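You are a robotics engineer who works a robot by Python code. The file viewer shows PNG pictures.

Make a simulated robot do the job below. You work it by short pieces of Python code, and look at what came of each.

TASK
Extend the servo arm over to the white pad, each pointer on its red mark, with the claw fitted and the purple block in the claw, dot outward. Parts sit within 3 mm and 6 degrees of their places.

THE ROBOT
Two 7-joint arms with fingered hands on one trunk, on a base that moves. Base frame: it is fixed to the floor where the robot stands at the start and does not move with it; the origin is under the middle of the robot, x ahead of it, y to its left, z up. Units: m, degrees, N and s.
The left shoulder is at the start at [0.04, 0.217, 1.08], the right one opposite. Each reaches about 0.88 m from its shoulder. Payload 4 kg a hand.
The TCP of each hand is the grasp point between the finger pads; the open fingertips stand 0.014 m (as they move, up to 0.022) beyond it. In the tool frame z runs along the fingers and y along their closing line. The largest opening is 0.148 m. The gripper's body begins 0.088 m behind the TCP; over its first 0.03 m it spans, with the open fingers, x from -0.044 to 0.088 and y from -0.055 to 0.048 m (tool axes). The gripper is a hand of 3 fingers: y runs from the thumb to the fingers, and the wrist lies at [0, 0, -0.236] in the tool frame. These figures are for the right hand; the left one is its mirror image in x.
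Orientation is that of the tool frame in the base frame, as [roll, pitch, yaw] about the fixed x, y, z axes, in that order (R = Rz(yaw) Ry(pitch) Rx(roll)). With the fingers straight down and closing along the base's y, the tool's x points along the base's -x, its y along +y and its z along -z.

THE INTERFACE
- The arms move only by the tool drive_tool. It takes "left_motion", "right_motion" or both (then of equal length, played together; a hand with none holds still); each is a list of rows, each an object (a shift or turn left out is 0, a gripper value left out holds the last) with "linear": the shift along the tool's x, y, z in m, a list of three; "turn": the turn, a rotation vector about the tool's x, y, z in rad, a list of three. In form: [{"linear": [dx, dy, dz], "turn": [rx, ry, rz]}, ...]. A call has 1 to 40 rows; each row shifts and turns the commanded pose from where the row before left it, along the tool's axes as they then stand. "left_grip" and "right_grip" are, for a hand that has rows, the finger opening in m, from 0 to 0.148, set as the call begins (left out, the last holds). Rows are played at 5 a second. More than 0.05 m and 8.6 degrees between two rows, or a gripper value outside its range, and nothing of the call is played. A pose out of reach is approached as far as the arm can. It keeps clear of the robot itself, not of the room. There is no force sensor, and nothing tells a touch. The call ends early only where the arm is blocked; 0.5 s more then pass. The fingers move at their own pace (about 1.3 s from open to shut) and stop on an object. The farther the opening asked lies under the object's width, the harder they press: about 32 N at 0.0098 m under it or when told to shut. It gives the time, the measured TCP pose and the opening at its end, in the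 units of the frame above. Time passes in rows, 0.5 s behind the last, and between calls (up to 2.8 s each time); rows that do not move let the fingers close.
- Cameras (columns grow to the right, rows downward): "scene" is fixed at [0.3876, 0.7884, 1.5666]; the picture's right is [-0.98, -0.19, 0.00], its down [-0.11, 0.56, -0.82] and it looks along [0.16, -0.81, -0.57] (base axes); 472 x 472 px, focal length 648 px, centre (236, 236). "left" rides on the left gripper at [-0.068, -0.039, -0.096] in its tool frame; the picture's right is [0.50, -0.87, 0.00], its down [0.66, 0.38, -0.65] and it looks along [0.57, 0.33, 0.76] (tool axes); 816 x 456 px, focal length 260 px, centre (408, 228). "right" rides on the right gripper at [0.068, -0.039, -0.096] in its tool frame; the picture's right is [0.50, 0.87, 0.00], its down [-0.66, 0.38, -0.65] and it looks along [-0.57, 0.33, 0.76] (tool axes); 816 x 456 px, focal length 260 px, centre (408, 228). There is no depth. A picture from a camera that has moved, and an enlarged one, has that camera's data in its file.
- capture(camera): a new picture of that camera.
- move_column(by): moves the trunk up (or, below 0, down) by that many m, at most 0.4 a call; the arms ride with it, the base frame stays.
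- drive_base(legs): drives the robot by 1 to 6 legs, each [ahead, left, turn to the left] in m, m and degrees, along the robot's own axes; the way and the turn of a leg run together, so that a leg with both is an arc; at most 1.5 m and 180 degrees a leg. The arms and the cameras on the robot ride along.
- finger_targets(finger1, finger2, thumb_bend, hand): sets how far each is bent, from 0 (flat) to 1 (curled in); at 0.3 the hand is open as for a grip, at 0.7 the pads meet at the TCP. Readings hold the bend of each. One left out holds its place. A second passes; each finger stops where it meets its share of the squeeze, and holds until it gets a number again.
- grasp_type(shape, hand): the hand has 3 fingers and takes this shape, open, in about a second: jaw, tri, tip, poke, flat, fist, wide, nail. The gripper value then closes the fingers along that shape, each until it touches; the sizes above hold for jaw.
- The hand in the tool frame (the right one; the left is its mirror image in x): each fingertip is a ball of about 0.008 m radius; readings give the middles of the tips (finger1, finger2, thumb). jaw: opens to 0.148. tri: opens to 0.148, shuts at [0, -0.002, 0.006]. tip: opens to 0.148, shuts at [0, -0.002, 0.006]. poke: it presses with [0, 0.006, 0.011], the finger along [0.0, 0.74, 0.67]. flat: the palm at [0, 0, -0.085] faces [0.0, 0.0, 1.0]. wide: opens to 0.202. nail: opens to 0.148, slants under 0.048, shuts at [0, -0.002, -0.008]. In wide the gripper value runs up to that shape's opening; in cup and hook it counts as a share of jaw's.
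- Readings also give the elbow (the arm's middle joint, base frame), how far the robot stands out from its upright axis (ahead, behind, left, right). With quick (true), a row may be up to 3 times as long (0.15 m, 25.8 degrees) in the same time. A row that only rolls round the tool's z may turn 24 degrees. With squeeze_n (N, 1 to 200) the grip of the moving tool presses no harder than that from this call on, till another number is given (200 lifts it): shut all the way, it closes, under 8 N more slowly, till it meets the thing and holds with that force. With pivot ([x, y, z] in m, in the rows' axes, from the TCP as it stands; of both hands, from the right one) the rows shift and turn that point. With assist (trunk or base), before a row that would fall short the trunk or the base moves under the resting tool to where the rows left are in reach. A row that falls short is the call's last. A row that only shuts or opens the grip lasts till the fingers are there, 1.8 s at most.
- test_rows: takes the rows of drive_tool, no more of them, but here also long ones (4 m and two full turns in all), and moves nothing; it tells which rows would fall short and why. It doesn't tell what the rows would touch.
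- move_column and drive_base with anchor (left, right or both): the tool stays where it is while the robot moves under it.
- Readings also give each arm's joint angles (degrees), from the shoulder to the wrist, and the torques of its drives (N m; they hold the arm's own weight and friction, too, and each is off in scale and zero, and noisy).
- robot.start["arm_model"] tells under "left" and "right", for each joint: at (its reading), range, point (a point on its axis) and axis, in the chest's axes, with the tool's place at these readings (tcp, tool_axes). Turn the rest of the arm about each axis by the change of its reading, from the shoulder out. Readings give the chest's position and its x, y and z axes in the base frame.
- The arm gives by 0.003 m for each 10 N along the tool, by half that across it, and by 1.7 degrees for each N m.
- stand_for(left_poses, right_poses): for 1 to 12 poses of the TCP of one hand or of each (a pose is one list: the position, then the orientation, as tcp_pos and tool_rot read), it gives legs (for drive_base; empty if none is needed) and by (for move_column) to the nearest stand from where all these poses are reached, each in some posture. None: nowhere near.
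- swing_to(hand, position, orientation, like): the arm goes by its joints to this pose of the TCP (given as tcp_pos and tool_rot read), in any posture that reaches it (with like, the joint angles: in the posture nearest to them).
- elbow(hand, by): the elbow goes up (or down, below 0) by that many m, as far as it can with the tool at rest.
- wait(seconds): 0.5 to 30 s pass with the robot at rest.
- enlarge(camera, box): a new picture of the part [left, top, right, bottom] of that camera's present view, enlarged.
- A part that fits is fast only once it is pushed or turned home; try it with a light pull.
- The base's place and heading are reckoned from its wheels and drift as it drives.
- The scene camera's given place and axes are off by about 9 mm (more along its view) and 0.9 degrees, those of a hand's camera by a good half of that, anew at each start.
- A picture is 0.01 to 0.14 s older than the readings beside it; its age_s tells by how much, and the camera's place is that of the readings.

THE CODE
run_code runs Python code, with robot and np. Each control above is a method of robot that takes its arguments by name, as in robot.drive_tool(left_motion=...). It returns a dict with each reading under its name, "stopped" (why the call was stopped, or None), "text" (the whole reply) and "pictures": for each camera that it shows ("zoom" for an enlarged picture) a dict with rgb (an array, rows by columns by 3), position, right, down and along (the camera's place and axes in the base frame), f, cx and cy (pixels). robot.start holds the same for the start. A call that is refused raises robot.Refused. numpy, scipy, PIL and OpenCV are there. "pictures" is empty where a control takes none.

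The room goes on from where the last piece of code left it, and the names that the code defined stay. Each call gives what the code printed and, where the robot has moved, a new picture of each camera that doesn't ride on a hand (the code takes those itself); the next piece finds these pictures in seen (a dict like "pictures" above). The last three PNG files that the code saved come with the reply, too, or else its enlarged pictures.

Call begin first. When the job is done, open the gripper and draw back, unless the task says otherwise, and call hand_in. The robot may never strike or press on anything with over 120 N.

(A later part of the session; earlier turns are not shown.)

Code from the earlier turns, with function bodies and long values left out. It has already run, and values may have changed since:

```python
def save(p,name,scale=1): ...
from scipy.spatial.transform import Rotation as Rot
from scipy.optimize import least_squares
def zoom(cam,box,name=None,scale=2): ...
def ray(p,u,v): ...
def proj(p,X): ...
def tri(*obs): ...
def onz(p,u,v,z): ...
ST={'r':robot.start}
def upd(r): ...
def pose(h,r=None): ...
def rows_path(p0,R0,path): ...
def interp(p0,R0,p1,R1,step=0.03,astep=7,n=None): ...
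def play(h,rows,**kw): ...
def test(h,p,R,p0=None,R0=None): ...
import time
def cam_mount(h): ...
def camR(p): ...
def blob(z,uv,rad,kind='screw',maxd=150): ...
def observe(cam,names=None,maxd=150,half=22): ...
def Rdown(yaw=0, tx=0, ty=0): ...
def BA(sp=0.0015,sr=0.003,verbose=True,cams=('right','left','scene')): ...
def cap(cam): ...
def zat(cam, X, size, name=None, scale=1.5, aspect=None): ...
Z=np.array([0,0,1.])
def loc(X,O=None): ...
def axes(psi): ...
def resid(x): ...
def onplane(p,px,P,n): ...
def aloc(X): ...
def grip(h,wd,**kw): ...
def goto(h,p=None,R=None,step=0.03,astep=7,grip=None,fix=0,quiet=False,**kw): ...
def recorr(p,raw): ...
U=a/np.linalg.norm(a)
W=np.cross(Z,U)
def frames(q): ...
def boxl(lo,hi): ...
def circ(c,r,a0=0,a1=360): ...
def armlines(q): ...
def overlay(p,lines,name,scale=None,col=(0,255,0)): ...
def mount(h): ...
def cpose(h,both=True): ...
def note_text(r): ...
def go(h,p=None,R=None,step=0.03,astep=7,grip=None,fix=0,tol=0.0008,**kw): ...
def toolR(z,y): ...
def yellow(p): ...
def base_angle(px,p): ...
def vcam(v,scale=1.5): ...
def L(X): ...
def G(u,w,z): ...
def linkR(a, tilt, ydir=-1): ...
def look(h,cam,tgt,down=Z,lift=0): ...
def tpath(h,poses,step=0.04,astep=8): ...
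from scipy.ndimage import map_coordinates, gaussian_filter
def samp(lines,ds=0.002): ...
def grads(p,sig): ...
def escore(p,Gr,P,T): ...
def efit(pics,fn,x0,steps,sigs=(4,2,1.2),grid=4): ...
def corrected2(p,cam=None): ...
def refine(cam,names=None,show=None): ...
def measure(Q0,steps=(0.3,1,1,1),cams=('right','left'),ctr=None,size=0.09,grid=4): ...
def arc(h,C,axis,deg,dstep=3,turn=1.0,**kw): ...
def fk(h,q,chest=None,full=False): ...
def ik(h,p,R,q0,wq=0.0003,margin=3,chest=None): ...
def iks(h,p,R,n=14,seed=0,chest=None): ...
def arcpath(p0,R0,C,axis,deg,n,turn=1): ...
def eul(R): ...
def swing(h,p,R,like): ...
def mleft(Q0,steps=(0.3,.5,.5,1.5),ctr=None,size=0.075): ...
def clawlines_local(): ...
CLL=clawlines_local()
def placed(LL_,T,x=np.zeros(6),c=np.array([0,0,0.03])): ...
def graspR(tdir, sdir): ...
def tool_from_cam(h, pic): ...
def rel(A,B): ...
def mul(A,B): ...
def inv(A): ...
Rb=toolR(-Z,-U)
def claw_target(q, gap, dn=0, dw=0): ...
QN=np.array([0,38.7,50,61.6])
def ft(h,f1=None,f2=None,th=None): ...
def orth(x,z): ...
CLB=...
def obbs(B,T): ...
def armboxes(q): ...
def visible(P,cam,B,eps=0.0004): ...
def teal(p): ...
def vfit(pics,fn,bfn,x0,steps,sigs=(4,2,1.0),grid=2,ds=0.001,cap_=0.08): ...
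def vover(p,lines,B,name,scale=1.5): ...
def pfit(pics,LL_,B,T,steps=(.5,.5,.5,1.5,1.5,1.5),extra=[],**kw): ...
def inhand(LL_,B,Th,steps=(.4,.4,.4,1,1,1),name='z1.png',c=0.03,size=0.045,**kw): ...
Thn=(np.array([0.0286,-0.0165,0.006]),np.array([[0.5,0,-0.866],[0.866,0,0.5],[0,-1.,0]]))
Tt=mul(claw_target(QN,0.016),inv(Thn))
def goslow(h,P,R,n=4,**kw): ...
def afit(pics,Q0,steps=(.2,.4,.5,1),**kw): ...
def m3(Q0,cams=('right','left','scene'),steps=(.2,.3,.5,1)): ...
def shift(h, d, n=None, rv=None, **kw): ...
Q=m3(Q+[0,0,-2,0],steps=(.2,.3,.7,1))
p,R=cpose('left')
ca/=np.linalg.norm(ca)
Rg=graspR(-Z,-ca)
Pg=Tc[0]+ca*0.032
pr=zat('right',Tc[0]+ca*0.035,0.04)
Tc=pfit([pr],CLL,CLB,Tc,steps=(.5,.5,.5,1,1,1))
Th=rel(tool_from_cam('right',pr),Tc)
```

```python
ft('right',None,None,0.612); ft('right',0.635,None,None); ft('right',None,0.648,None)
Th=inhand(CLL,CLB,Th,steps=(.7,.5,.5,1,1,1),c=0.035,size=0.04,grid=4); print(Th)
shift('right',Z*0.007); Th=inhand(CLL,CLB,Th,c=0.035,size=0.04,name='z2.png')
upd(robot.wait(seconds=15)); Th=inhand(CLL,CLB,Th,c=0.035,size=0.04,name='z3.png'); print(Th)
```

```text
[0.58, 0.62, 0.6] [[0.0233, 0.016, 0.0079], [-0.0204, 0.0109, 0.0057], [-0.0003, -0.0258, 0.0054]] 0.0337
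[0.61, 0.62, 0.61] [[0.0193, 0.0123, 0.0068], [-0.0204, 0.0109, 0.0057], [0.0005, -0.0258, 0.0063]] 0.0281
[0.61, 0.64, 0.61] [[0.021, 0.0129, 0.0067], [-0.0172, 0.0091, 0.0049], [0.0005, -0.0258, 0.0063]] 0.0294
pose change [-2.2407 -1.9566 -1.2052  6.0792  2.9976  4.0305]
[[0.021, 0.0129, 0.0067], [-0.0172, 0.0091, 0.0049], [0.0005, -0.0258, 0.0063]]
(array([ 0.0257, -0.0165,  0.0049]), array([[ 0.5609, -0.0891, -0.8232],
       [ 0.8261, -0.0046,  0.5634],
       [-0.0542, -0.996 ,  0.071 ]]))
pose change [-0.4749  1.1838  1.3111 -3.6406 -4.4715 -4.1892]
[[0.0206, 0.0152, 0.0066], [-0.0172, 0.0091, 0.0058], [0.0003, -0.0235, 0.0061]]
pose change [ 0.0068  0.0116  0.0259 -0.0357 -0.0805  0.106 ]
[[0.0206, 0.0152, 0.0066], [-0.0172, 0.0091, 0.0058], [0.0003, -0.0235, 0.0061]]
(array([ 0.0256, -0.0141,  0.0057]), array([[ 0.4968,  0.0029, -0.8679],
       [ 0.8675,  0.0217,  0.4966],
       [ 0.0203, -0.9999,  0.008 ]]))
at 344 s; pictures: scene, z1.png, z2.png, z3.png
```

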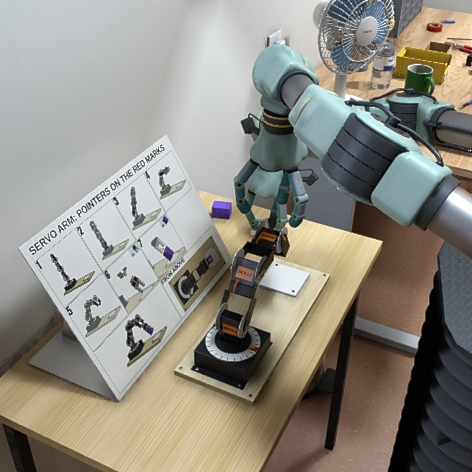

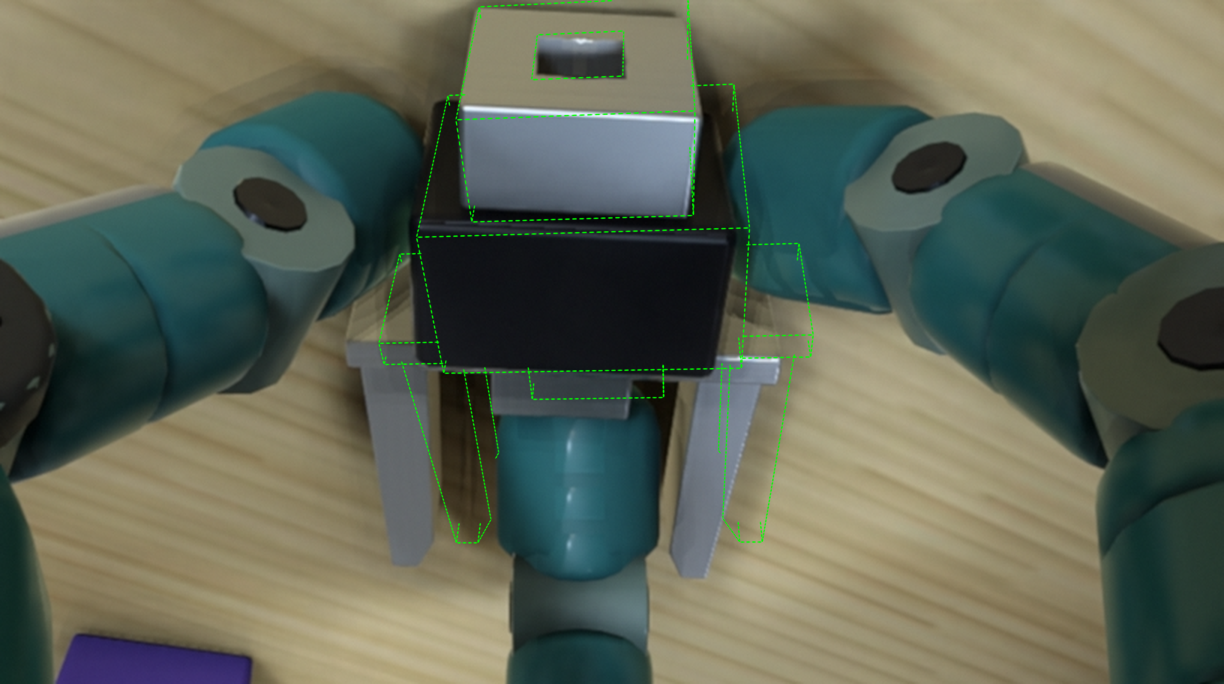

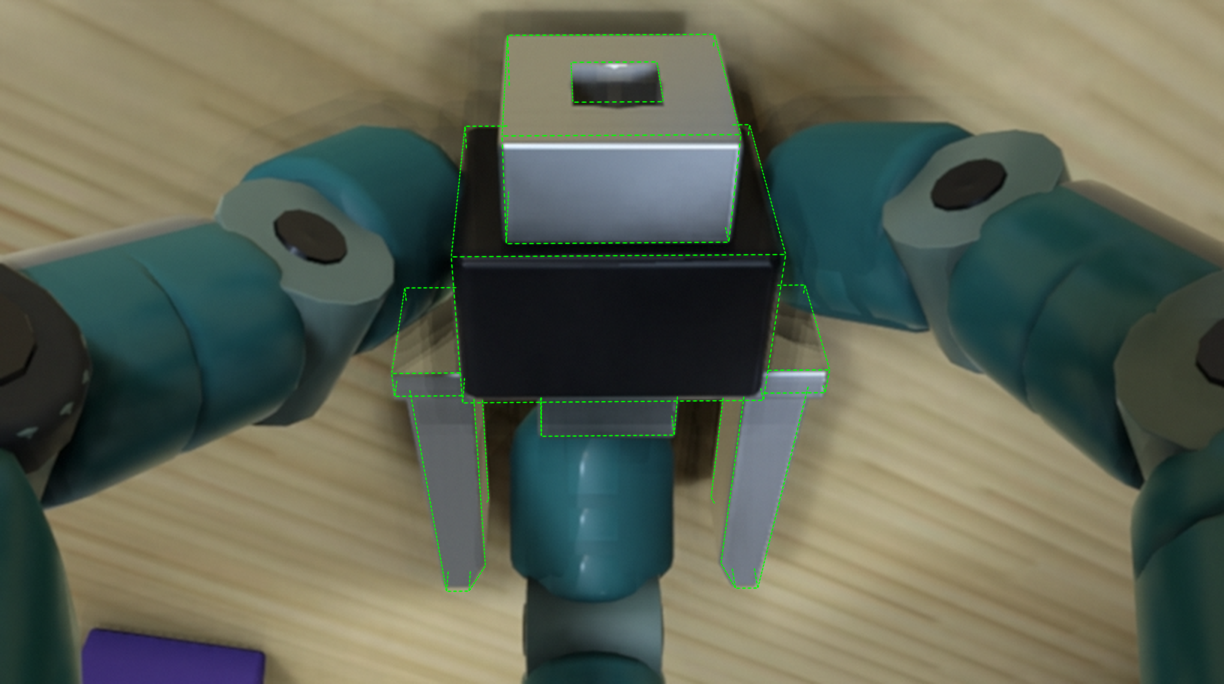

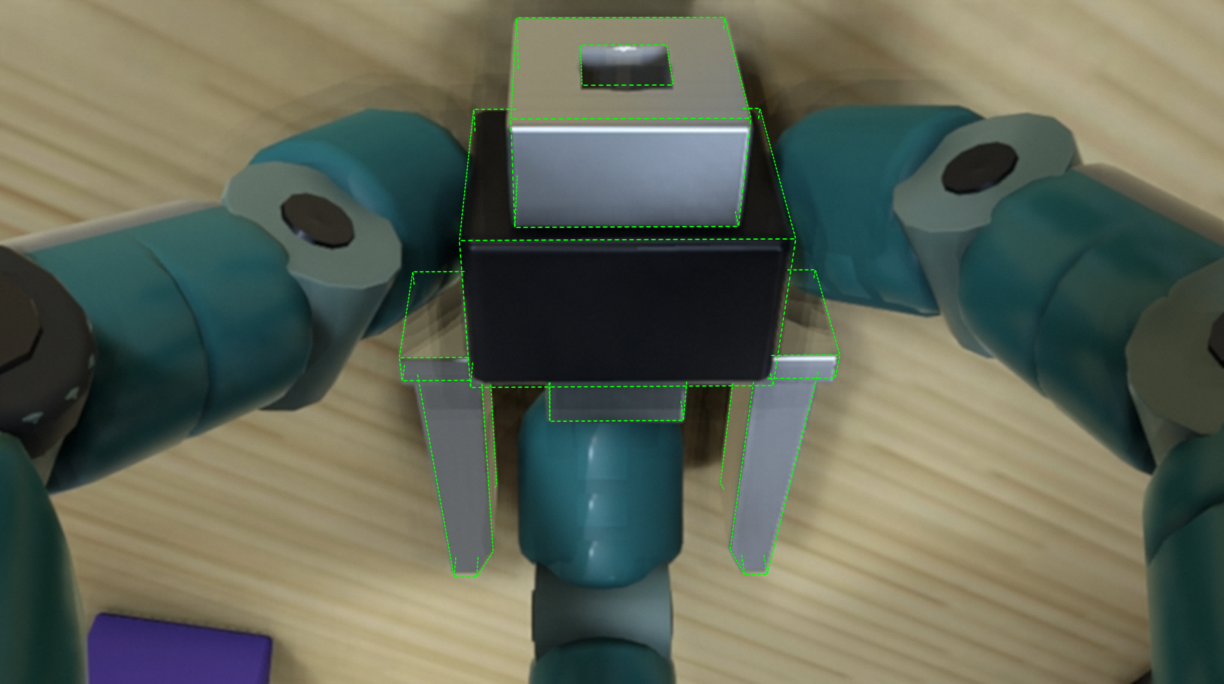

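```python
def carry(way,LL_,B,Th,c=0.035,size=0.04,step=0.008,astep=3,lim=(1.5,4)):
    for P,R in way:
        r=go('right',P,R,step=step,astep=astep); T2=inhand(LL_,B,Th,c=c,size=size); d=rel(Th,T2)
        dp=np.linalg.norm(d[0]+d[1]@[0,0,c]-[0,0,c])*1000; da=np.degrees(np.linalg.norm(Rot.from_matrix(d[1]).as_rotvec())); Th=T2
        if r['stopped'] or dp>lim[0] or da>lim[1]: print('HALT',dp,da); break
    return Th
Tt=mul(claw_target(QN,0.016),inv(Th)); p,R=cpose('right')
way=[(p+Z*0.03,R),(p+Z*0.07,R)]+interp(p+Z*0.07,R,Tt[0]+U*0.12+Z*0.03,Tt[1],n=5)
t=tpath('right',way)
if 'every row' in t: Th=carry(way,CLL,CLB,Th)
print(Th,ST['r']['right_joint angles'])
```

```text
27 right hand would fall short: row 9, 10, 11, 12, 13, 14, 15, 16, 17, 18, 19, 20, 21, 22, 23, 24, 25, 26, 27 (row 9: the arm would meet the other arm; short by 0.005 m and 7.0 degrees; another posture of the arm reaches the last pose; with assist the robot looks for a place from which the rows are in reach)
right fingertips at the last pose, as now bent (base frame): [[0.459, -0.327, 0.863], [0.46, -0.321, 0.825], [0.469, -0.29, 0.842]]
(array([ 0.0256, -0.0141,  0.0057]), array([[ 0.4968,  0.0029, -0.8679],
       [ 0.8675,  0.0217,  0.4966],
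       [ 0.0203, -0.9999,  0.008 ]])) [69.1, 52.2, -71.5, 78.1, 111.5, -107.7, -15.9]
at 344 s; pictures: scene
```

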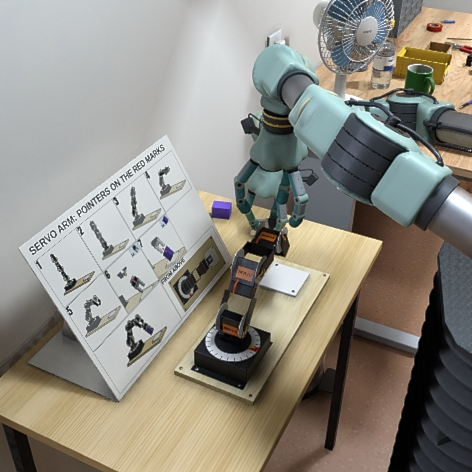

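```python
p,R=cpose('right')
Rn=mul(claw_target(QN,0.016),inv(Thn))[1]
rv=Rot.from_matrix(Rn@R.T).as_rotvec(); print(rv,np.degrees(np.linalg.norm(rv)))
rv2=Rot.from_matrix(Tt[1]@R.T).as_rotvec(); print(rv2,np.degrees(np.linalg.norm(rv2)))
for sg in(1,-1):
    a=np.linalg.norm(rv2); v=rv2 if sg==1 else rv2/a*(a-2*np.pi)
    P1=Tt[0]+U*0.12+Z*0.04; P0=p+Z*0.08
    way=[(p+Z*0.03,R),(P0,R)]+[(P0+(P1-P0)*s,Rot.from_rotvec(v*s).as_matrix()@R) for s in np.linspace(0,1,7)[1:]]
    print([w_[1][:,2].round(2) for w_ in way]); t=tpath('right',way)
    if 'every row' in t: break
```

```text
[ 2.1383 -0.5783 -2.2143] 179.45431773034952
[-2.1382  0.6074  2.2156] 179.8192590366211
[array([ 0.,  0., -1.]), array([ 0.,  0., -1.]), array([-0.03, -0.36, -0.93]), array([ 0.07, -0.66, -0.75]), array([ 0.29, -0.82, -0.5 ]), array([ 0.55, -0.8 , -0.25]), array([ 0.8 , -0.6 , -0.06]), array([ 0.96, -0.28,  0.  ])]
27 right hand would fall short: row 10, 11, 12, 13, 14, 15, 16, 17, 18, 19, 20, 21, 22, 23, 24, 25, 26, 27 (row 10: the arm would meet the other arm; short by 0.006 m and 7.0 degrees; another posture of the arm reaches the last pose; with assist the robot looks for a place from which the rows are in reach)
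right fingertips at the last pose, as now bent (base frame): [[0.459, -0.327, 0.874], [0.46, -0.321, 0.836], [0.469, -0.289, 0.853]]
[array([ 0.,  0., -1.]), array([ 0.,  0., -1.]), array([ 0.16,  0.32, -0.93]), array([ 0.41,  0.52, -0.75]), array([ 0.68,  0.54, -0.5 ]), array([ 0.89,  0.38, -0.25]), array([ 0.99,  0.08, -0.06]), array([ 0.96, -0.28,  0.  ])]
27 every row is in reach
right fingertips at the last pose, as now bent (base frame): [[0.458, -0.327, 0.874], [0.459, -0.321, 0.835], [0.468, -0.289, 0.852]]
at 344 s; pictures: scene
```

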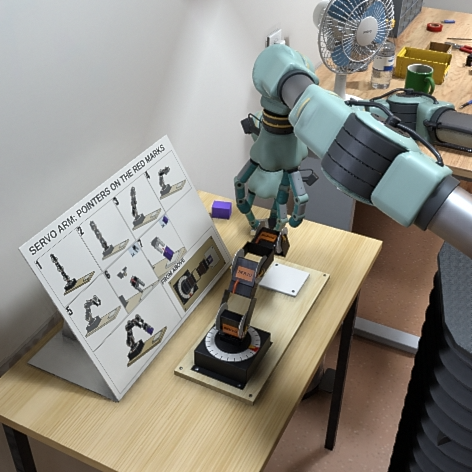

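```python
Th=carry(way,CLL,CLB,Th)
print(Th,ST['r']['right_joint angles'],ST['r']['time_s'])
```

```text
right at [ 0.5438 -0.4029  0.776 ] err mm [-0.1  1.6 -0.1] deg [-0.09 -0.03  0.05] w 0.0289
pose change [-0.0305 -0.5768  0.3464 -0.0574 -0.1612 -0.0013]
[[0.0206, 0.0152, 0.0066], [-0.0172, 0.0091, 0.0058], [0.0003, -0.0235, 0.0061]]
right at [ 0.5452 -0.4059  0.8285] err mm [ 1.4 -1.3  2.3] deg [ 0.03 -0.11  0.05] w 0.0289
pose change [-0.0052  0.6224 -0.2392 -0.3681  0.135   0.2217]
[[0.0206, 0.0152, 0.0066], [-0.0172, 0.0091, 0.0058], [0.0003, -0.0235, 0.0061]]
right at [ 0.5291 -0.3888  0.8311] err mm [0.1 0.3 0.6] deg [-0.28 -0.2  -0.19] w 0.0291
pose change [-0.084  -0.4255 -0.016   0.6289 -0.0685 -0.2188]
[[0.0206, 0.0152, 0.0066], [-0.0172, 0.0091, 0.0058], [0.0003, -0.0235, 0.0061]]
right at [ 0.513  -0.3746  0.8348] err mm [-1.3 -1.1 -0.1] deg [ 0.29  0.07 -0.09] w 0.0291
pose change [ 0.0378 -0.3795  0.1428 -0.2427 -0.4444  0.0438]
[[0.0206, 0.0152, 0.0066], [-0.0172, 0.0091, 0.0058], [0.0003, -0.0235, 0.0061]]
right at [ 0.5007 -0.3582  0.8385] err mm [ 1.2 -0.2 -0.8] deg [ 0.13 -0.02  0.16] w 0.0291
pose change [-0.0662 -0.0736  0.1016 -0.4862  0.1073  0.6985]
[[0.0206, 0.0152, 0.0066], [-0.0172, 0.0091, 0.0058], [0.0003, -0.0235, 0.0061]]
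right at [ 0.4832 -0.3417  0.843 ] err mm [-1.5  0.8 -0.6] deg [-0.42 -0.03 -0.12] w 0.0291
pose change [-0.0302  0.1344 -0.0866  0.0673  0.0297 -0.0771]
[[0.0206, 0.0152, 0.0066], [-0.0172, 0.0091, 0.0058], [0.0003, -0.0235, 0.0061]]
right at [ 0.4707 -0.3265  0.849 ] err mm [0.8 0.5 1. ] deg [ 0.02  0.14 -0.13] w 0.0291
pose change [ 0.1174  1.2136 -0.7092  1.6684 -0.1913 -0.6907]
[[0.0206, 0.0152, 0.0066], [-0.0172, 0.0091, 0.0058], [0.0003, -0.0235, 0.0061]]
right at [ 0.4553 -0.3114  0.851 ] err mm [ 0.1  0.1 -1.4] deg [-0.06  0.09  0.06] w 0.0289
pose change [ 0.1266  0.0327 -0.0488  0.328  -0.0281 -0.1627]
[[0.0206, 0.0152, 0.0066], [-0.0172, 0.0091, 0.0058], [0.0003, -0.0235, 0.0061]]
(array([ 0.0262, -0.014 ,  0.0044]), array([[ 0.4877, -0.0188, -0.8731],
       [ 0.8729,  0.0376,  0.4865],
       [ 0.0236, -0.9987,  0.0348]])) [30.3, 58.1, -79.0, 138.4, 90.5, 116.7, -34.9] 363.6
at 364 s; pictures: scene, z1.png
```

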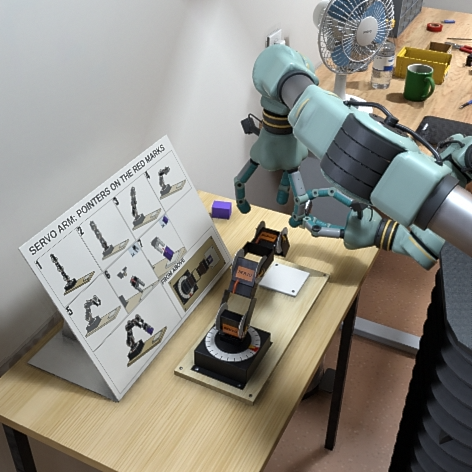

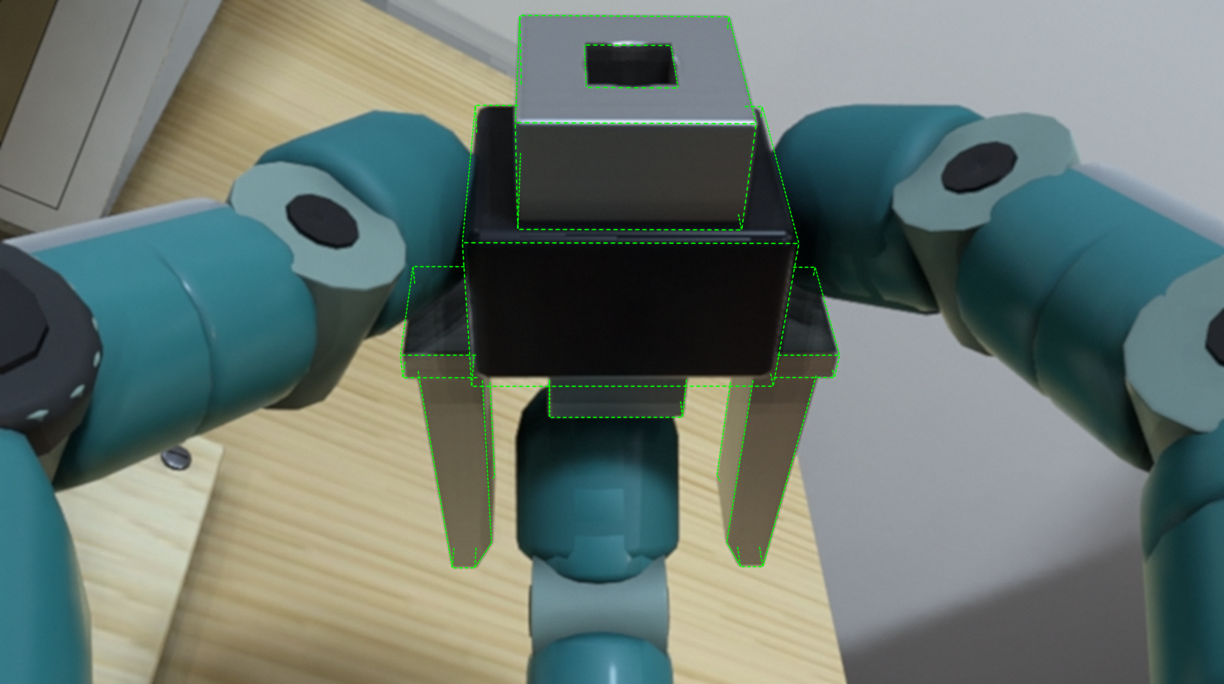

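```python
Q=np.array([0.2,38.5,50.7,61.6])
Tt=mul(claw_target(Q,0.022),inv(Th))
Th=carry([(Tt[0]+U*0.05-Z*0.003,Tt[1]),Tt],CLL,CLB,Th)
F=frames(Q); Pb=F[3][0]+U*0.0165+Z*0.005
go('left',Pb+Z*0.015,Rb,step=0.015,fix=1); go('left',Pb,Rb,step=0.008,fix=2)
ft('left',0.52,0.52,0.6); ft('left',0.58,0.58)
refine('right'); refine('left')
Tc=mul(tool_from_cam('right',cap('right')),Th)
pr=zat('right',Tc[0]+Tc[1][:,2]*0.01,0.04); pl=zat('left',Tc[0]-Tc[1][:,2]*0.01,0.05); ps=zat('scene',Tc[0]+Tc[1][:,2]*0.0,0.07)
for p,nm in zip((pr,pl,ps),('z1.png','z2.png','z3.png')): vover(p,armlines(Q)+placed(CLL,Tc),armboxes(Q)+obbs(CLB,Tc),nm,1.5 if p is not ps else 2)
```

```text
right at [ 0.4738 -0.2471  0.8014] err mm [ 0.2 -1.  -1.4] deg [ 0.2  -0.12  0.2 ] w 0.0289
pose change [-0.0369  0.0909 -0.043  -0.0907 -0.0461 -0.0997]
[[0.0206, 0.0152, 0.0066], [-0.0172, 0.0091, 0.0058], [0.0003, -0.0235, 0.0061]]
right at [ 0.4862 -0.1962  0.807 ] err mm [-0.2  1.6  1.2] deg [-0.08 -0.05 -0.29] w 0.0289
pose change [-0.0444  0.0584 -0.0881 -0.3877 -0.0064 -0.2997]
[[0.0206, 0.0152, 0.0066], [-0.0172, 0.0091, 0.0058], [0.0003, -0.0235, 0.0061]]
left at [ 0.5    -0.1675  0.9141] err mm [ 0.4  0.4 -0.2] deg [-0.04  0.41 -0.1 ] w 0.053
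left at [ 0.4994 -0.1683  0.8988] err mm [-0.3 -0.4 -0.5] deg [ 0.34  0.12 -0.07] w 0.053
[0.52, 0.52, 0.6] [[-0.036, 0.0211, 0.0062], [0.0358, 0.0211, 0.0059], [-0.0002, -0.027, 0.0058]] 0.0448
[0.55, 0.55, 0.6] [[-0.0309, 0.0171, 0.0068], [0.0322, 0.0195, 0.0072], [-0.0002, -0.027, 0.0058]] 0.0384
right refine n 2 [ 1.2 -0.9  0.4] [-0.05 -0.05  0.17] res mm 0.05
left refine n 2 [ 0.9 -0.5  0.3] [ 0.   -0.14  0.07] res mm 0.02
at 375 s; pictures: scene, z1.png, z2.png, z3.png
```

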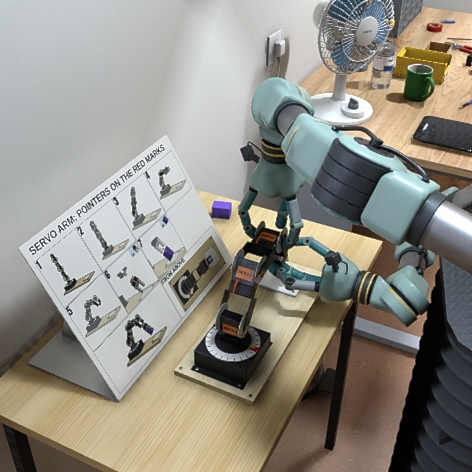

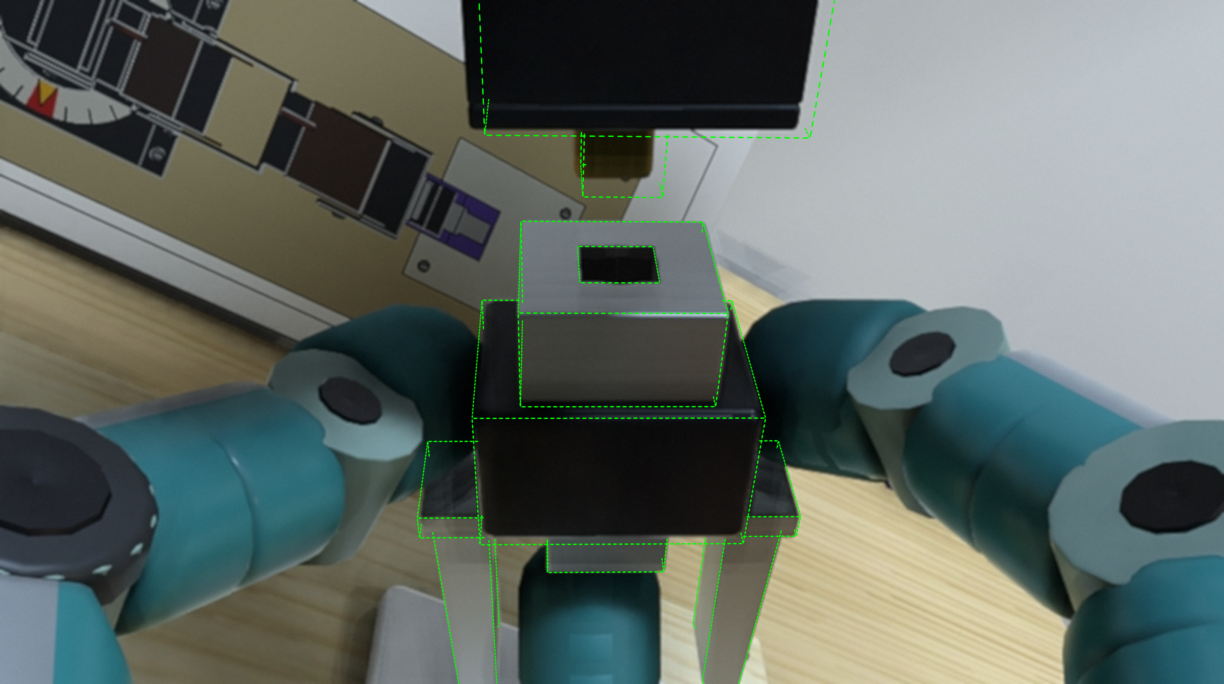

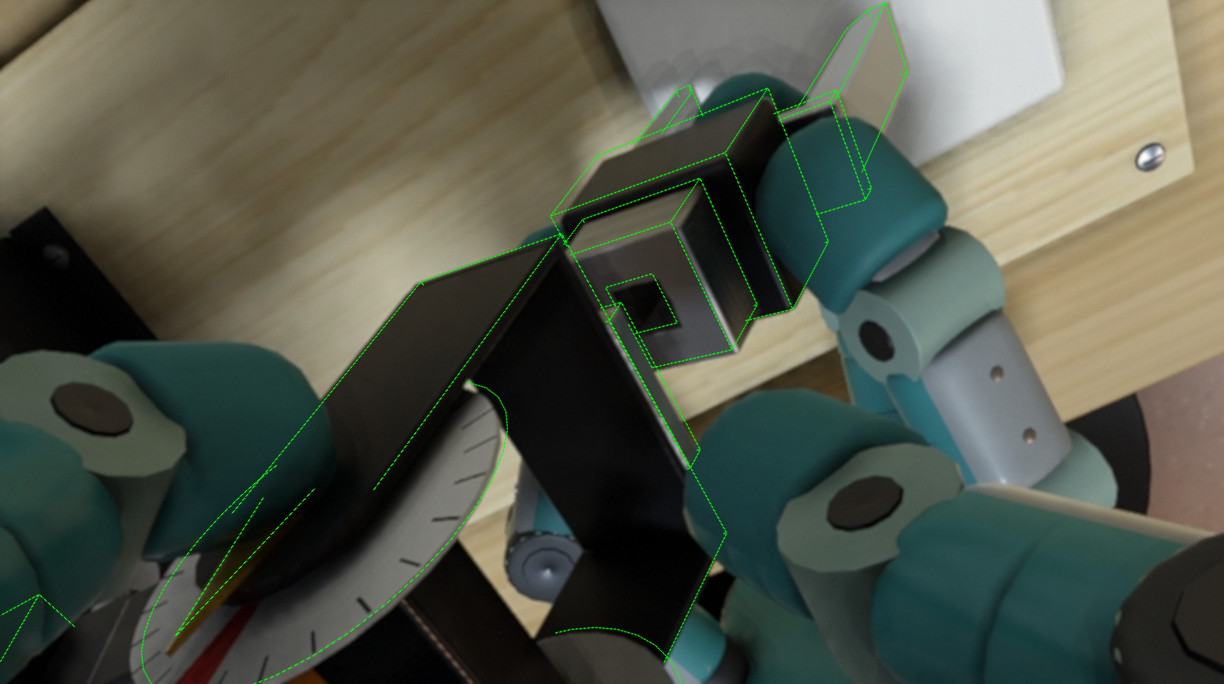

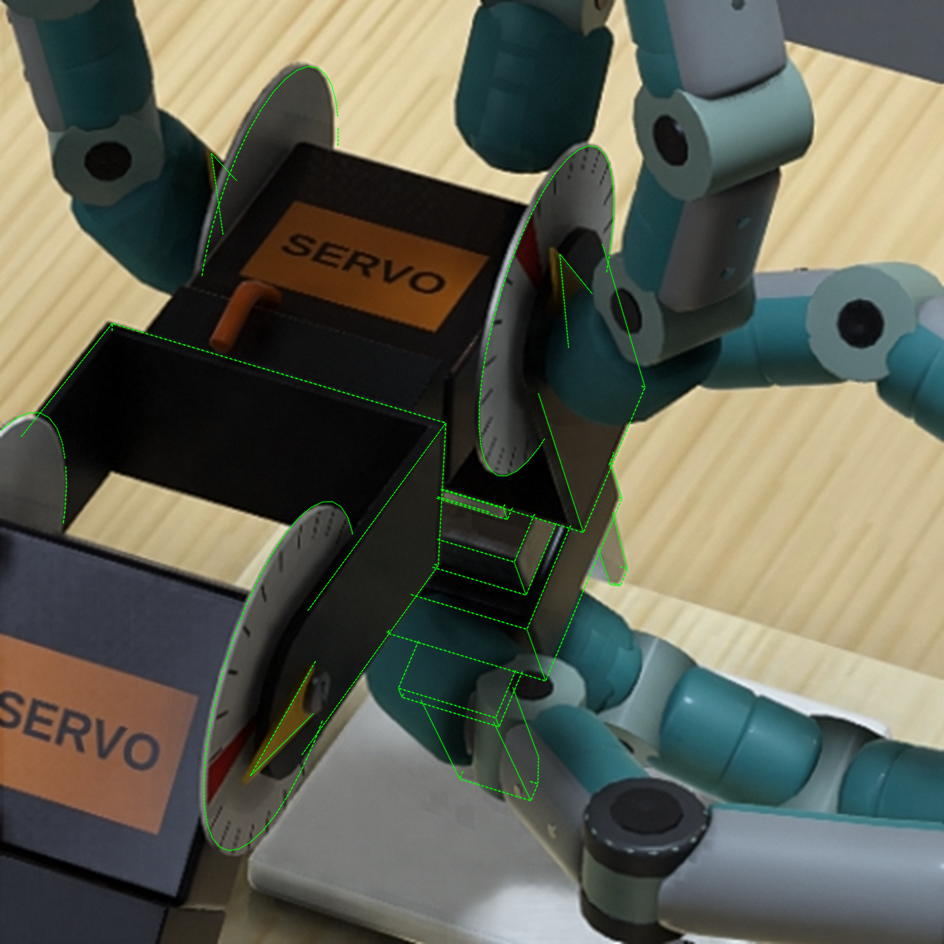

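```python
def link3lines():
    L_=[]
    for s in(-1,1):
        L_+=[circ([0,s*0.0215,-0.0495],0.0241),np.array([[-.0123,s*.025,-.045],[-.0123,s*.025,-.004],[.0123,s*.025,-.004],[.0123,s*.025,-.045]]),np.array([[s*.0123,-.025,-.004],[s*.0123,.025,-.004]])]
    return L_+boxl([-.0122,-.0124,-.004],[.0122,.0124,0])+boxl([-.0039,-.0039,0],[.0039,.0039,.0085])
L3L=link3lines()
L3B=[([-.0123,-.025,-.057],[.0123,-.023,-.004]),([-.0123,.023,-.057],[.0123,.025,-.004]),([-.0123,-.025,-.006],[.0123,.025,-.004]),([-.0122,-.0124,-.004],[.0122,.0124,0]),([-.0039,-.0039,0],[.0039,.0039,.0085])]
T3=claw_target(Q,0)
def both(T3,Tc,show=True,cams=('right','left','scene'),st=.4,LL2=None,B2=None,cc=0.005):
    LL2=LL2 or CLL; B2=B2 or CLB
    pics=[]
    for c in cams:
        if c!='scene': refine(c)
        pics.append(zat(c,T3[0]+T3[1][:,2]*({'right':0.025,'left':cc-0.005,'scene':0.0}[c]),{'right':0.047,'left':0.055,'scene':0.06}[c]))
    ex=armboxes(Q)[:20]
    x=vfit(pics,lambda x:placed(L3L,T3,x,np.zeros(3)),lambda x:obbs(L3B,placed(None,T3,x,np.zeros(3)))+obbs(B2,Tc)+ex,np.zeros(6),[st,st,st,.4,.8,.4],sigs=(3,1.5,1.0)); T3=placed(None,T3,x,np.zeros(3))
    y=vfit(pics,lambda x:placed(LL2,Tc,x,np.zeros(3)),lambda x:obbs(B2,placed(None,Tc,x,np.zeros(3)))+obbs(L3B,T3)+ex,np.zeros(6),[st,st,st,.7,.7,.7],sigs=(3,1.5,1.0)); Tc=placed(None,Tc,y,np.zeros(3))
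    d=rel(T3,Tc); print('link chg',x.round(2),'claw chg',y.round(2)); print('REL mm',(d[0]*1000).round(2),'deg',np.degrees(Rot.from_matrix(d[1]).as_rotvec()).round(2),'| flange',L(T3[0]),'angle %.1f'%np.degrees(np.arctan2(T3[1][:,2]@U,T3[1][2,2])))
    if show:
        for p,nm in zip(pics,('z1.png','z2.png','z3.png')): vover(p,placed(L3L,T3)+placed(LL2,Tc),obbs(L3B,T3)+obbs(B2,Tc)+ex,nm,1.5)
    return T3,Tc
T3,Tc=both(T3,Tc)
```

```text
right refine n 2 [ 1.2 -0.9  0.4] [-0.05 -0.05  0.17] res mm 0.05
left refine n 2 [ 0.9 -0.5  0.3] [ 0.   -0.14  0.07] res mm 0.02
link chg [-0.24 -0.27 -0.95  0.54 -0.07 -0.18] claw chg [ 0.09  0.7  -0.24  0.53 -0.09  0.13]
REL mm [ 0.57  0.04 20.46] deg [-0.49  0.01  0.09] | flange [0.1736 0.0009 0.8518] angle 150.9
at 375 s; pictures: z1.png, z2.png, z3.png
```

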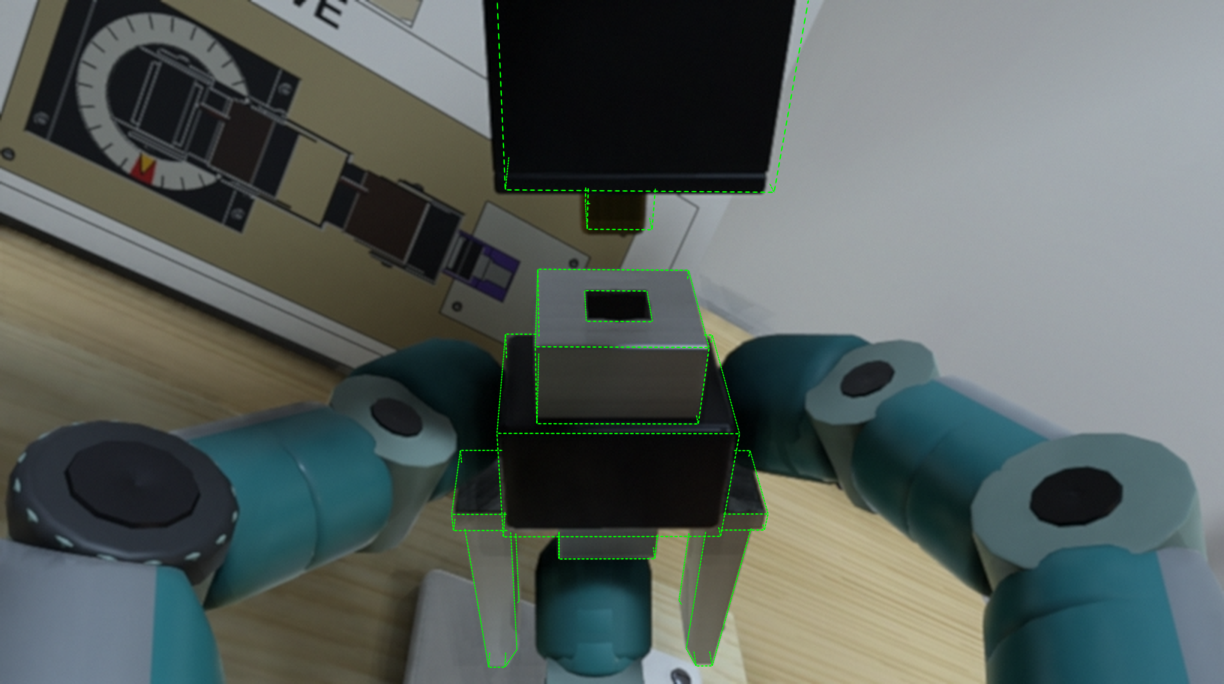

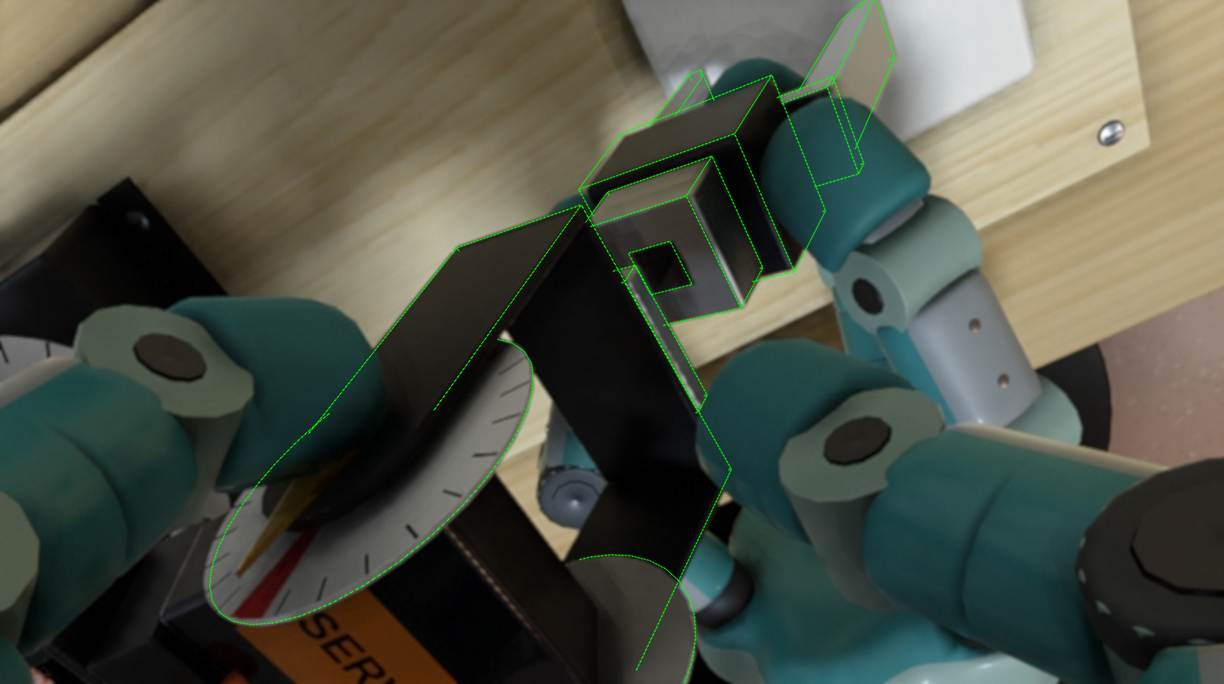

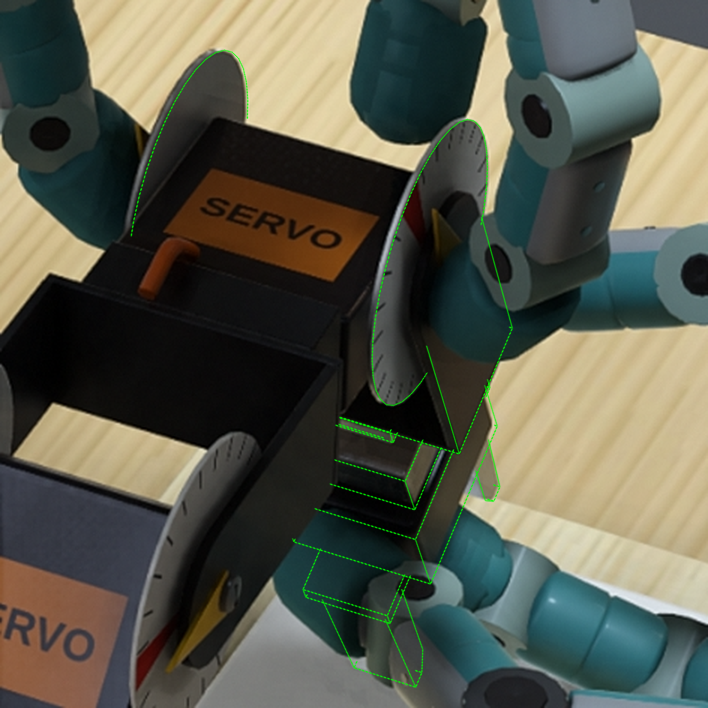

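```python
def jfit(pics,objs,extra=[],wins=(12,8,5,3,3),sig_cam=1.0,verbose=True):
    # objs: list of dict(lines,boxes,T,sig[6 prior mm/deg]); pics get a free small shift (first is fixed)
    pics=[dict(p,scale=1) for p in pics]; Gs=[grads(p,1.0) for p in pics]; masks=[teal(p) for p in pics]
    S=[samp(o['lines'],0.0006173) for o in objs]; no=len(objs); x=np.zeros(6*no+3*len(pics))
    pri=np.concatenate([np.array(o['sig'],float) for o in objs]+[np.full(3,0.01 if i==0 else sig_cam) for i in range(len(pics))])
    def Ts(x): return [placed(None,o['T'],x[6*i:6*i+6],np.zeros(3)) for i,o in enumerate(objs)]
    def cams(x): return [dict(p,position=p['position']+x[6*no+3*j:6*no+3*j+3]/1000) for j,p in enumerate(pics)]
    for win in wins:
        TT=Ts(x); CC=cams(x); B=list(extra)
        for o,T in zip(objs,TT): B+=obbs(o['boxes'],T)
        M=[]
        for j,(p,g,m) in enumerate(zip(CC,Gs,masks)):
            H,Wd=m.shape
            for i,((P,D),T) in enumerate(zip(S,TT)):
                X=T[0]+P@T[1].T; a=proj(p,X); t=proj(p,X+(D@T[1].T)*1e-4)-a; ln=np.linalg.norm(t,axis=1); t/=ln[:,None]+1e-12; nn=np.stack([-t[:,1],t[:,0]],1); ai=a.astype(int)
                ok=(a[:,0]>win+2)&(a[:,0]<Wd-win-3)&(a[:,1]>win+2)&(a[:,1]<H-win-3)&visible(X,p['position'],B)&~m[np.clip(ai[:,1],0,H-1),np.clip(ai[:,0],0,Wd-1)]&((X-p['position'])@p['along']>0.02)
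                if ok.sum()==0: continue
                a,nn,t=a[ok],nn[ok],t[ok]; ks=np.arange(-win,win+.01,0.5); c=a[:,None]+nn[:,None]*ks[None,:,None]-0.5; sn=0; st=0
                for k in range(3):
                    gx=map_coordinates(g[0][...,k],[c[...,1],c[...,0]],order=1); gy=map_coordinates(g[1][...,k],[c[...,1],c[...,0]],order=1)
                    sn=sn+(gx*nn[:,:1]+gy*nn[:,1:])**2; st=st+(gx*t[:,:1]+gy*t[:,1:])**2
                s=np.sqrt(sn); sc=(s-np.sqrt(st))*np.exp(-0.5*(ks/win)**2); b=sc.argmax(1); r_=np.arange(len(b)); v=sc[r_,b]; good=(b>0)&(b<len(ks)-1)&(v>0.012)
                M.append((j,i,P[ok][good],(a+nn*ks[b][:,None])[good],nn[good],np.sqrt(v[good]/(v[good]+0.05))))
        def res(x):
            TT=Ts(x); CC=cams(x)
            return np.concatenate([w_*np.sum((proj(CC[j],TT[i][0]+P@TT[i][1].T)-tg)*nn,1)/1.0 for j,i,P,tg,nn,w_ in M]+[x/pri*2])
        s=least_squares(res,x,loss='cauchy',f_scale=max(1.0,win/4),max_nfev=25); x=s.x
    if verbose: print('obj chg',x[:6*no].reshape(-1,6).round(2).tolist(),'cam shift',x[6*no:].reshape(-1,3).round(2).tolist(),'n',[len(m[2]) for m in M])
    return Ts(x),cams(x)
def both(T3,Tc,show=True,cams=('right','left','scene'),wins=(12,8,5,3,3)):
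    pics=[]
    for c in cams:
        if c!='scene': refine(c)
        pics.append(zat(c,T3[0]+T3[1][:,2]*({'right':0.025,'left':0.0,'scene':0.0}[c]),{'right':0.047,'left':0.055,'scene':0.06}[c]))
    ex=armboxes(Q)[:20]
    (T3,Tc),CC=jfit(pics,[dict(lines=L3L,boxes=L3B,T=T3,sig=[3,3,3,.3,2,.3]),dict(lines=CLL,boxes=CLB,T=Tc,sig=[3,3,3,3,3,3])],ex,wins=wins)
    d=rel(T3,Tc); print('REL mm',(d[0]*1000).round(2),'deg',np.degrees(Rot.from_matrix(d[1]).as_rotvec()).round(2),'| flange',L(T3[0]),'angle %.1f'%np.degrees(np.arctan2(T3[1][:,2]@U,T3[1][2,2])))
    if show:
        for p,nm in zip(CC,('z1.png','z2.png','z3.png')): vover(p,placed(L3L,T3)+placed(CLL,Tc),obbs(L3B,T3)+obbs(CLB,Tc)+ex,nm,1.5)
    return T3,Tc
t=time.time(); T3,Tc=both(T3,Tc); print(time.time()-t)
```

```text
right refine n 2 [ 1.2 -0.9  0.4] [-0.05 -0.05  0.17] res mm 0.05
left refine n 2 [ 0.9 -0.5  0.3] [ 0.   -0.14  0.07] res mm 0.02
obj chg [[-0.74, -0.15, 0.37, -0.22, 0.08, 0.55], [-0.09, -0.21, 0.09, 0.0, 0.01, -0.36]] cam shift [[-0.0, -0.0, 0.0], [-0.02, 0.66, -1.68], [0.84, -8.97, -7.95]] n [144, 883, 543, 623, 368, 317]
REL mm [ 1.2  -0.11 20.17] deg [-0.27 -0.05 -0.82] | flange [0.1732 0.001  0.8511] angle 150.8
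14.855576515197754
at 375 s; pictures: z1.png, z2.png, z3.png
```

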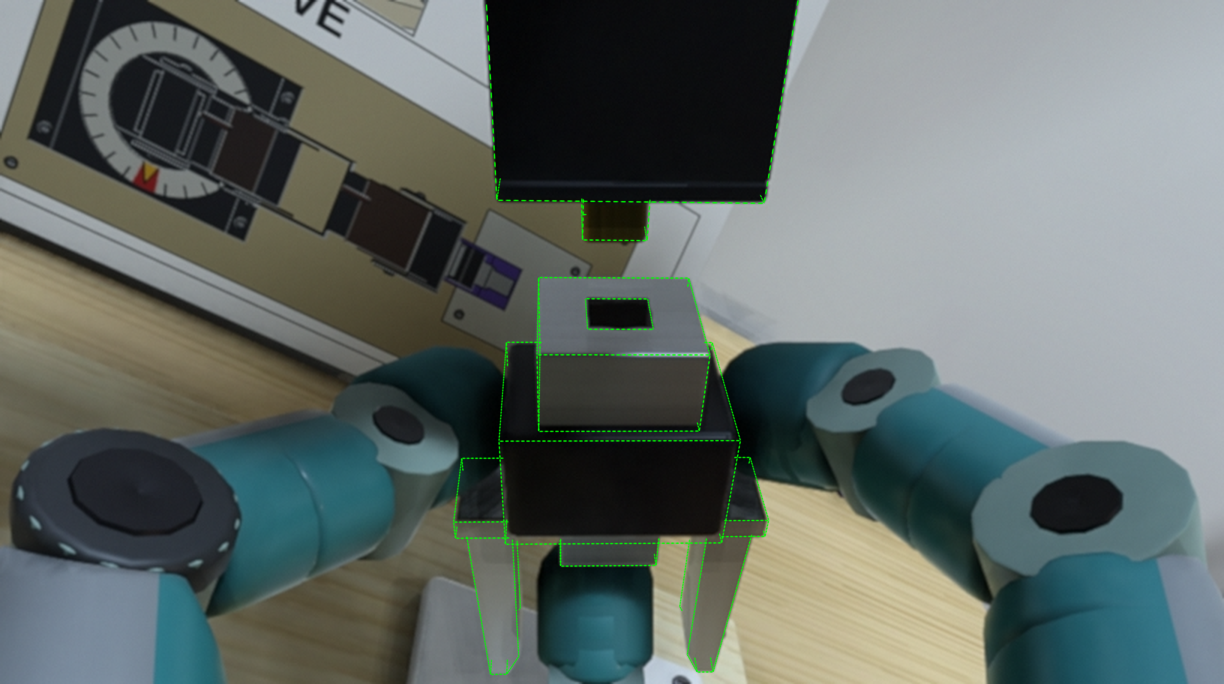

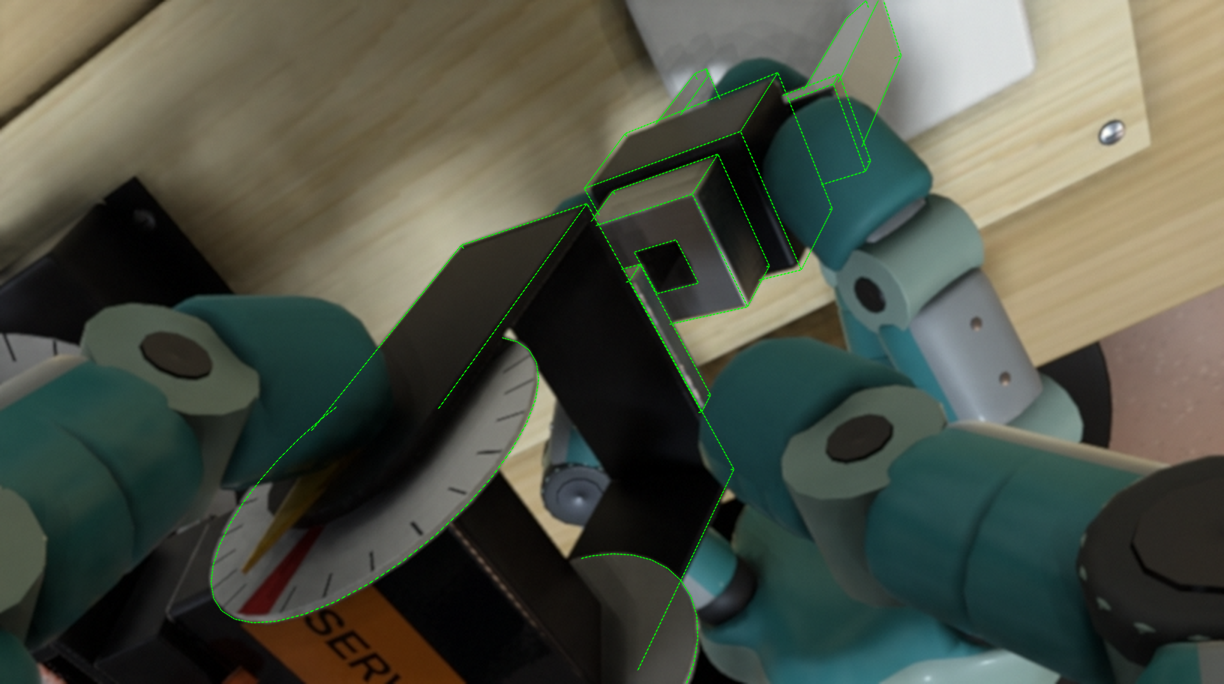

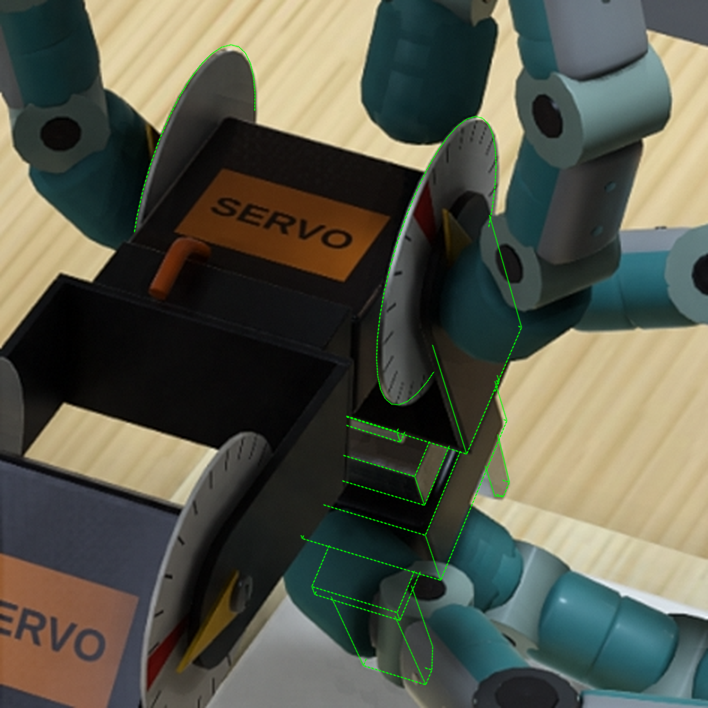

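```python
def moveobj(h,Tnow,Tgoal,step=0.0015,rotgain=1.0,**kw):
    # move the hand rigidly so that the held part goes from Tnow to Tgoal
    p,R=cpose(h); rv=Rot.from_matrix(Tgoal[1]@Tnow[1].T).as_rotvec()*rotgain; M=Rot.from_rotvec(rv).as_matrix()
    p1=Tgoal[0]+M@(p-Tnow[0]); r=play(h,rows_path(p,R,interp(p,R,p1,M@R,step,1.5)),**kw)
    return (Tgoal[0],M@Tnow[1])
def at(T,x=0,y=0,z=0): return (T[0]+T[1]@np.array([x,y,z])/1000,T[1])
Tc=moveobj('right',Tc,at(T3,0,0,11),rotgain=0.7)
T3,Tc=both(T3,Tc)
```

```text
right refine n 2 [-0.1 -2.   0.2] [-0.06  0.    0.13] res mm 0.06
left refine n 2 [ 0.8 -0.5  0.3] [-0.   -0.12  0.05] res mm 0.02
obj chg [[-0.02, 0.39, -0.03, -0.2, -0.23, -0.08], [0.03, -0.42, -0.46, -0.07, 0.14, 0.06]] cam shift [[0.0, -0.0, 0.0], [-0.48, 0.63, -1.67], [1.2, -11.63, -9.58]] n [146, 767, 530, 542, 434, 274]
REL mm [ 0.1  -0.85 10.56] deg [ 0.05  0.35 -0.1 ] | flange [0.1731 0.0006 0.8512] angle 151.0
at 377 s; pictures: scene, z1.png, z2.png, z3.png
```

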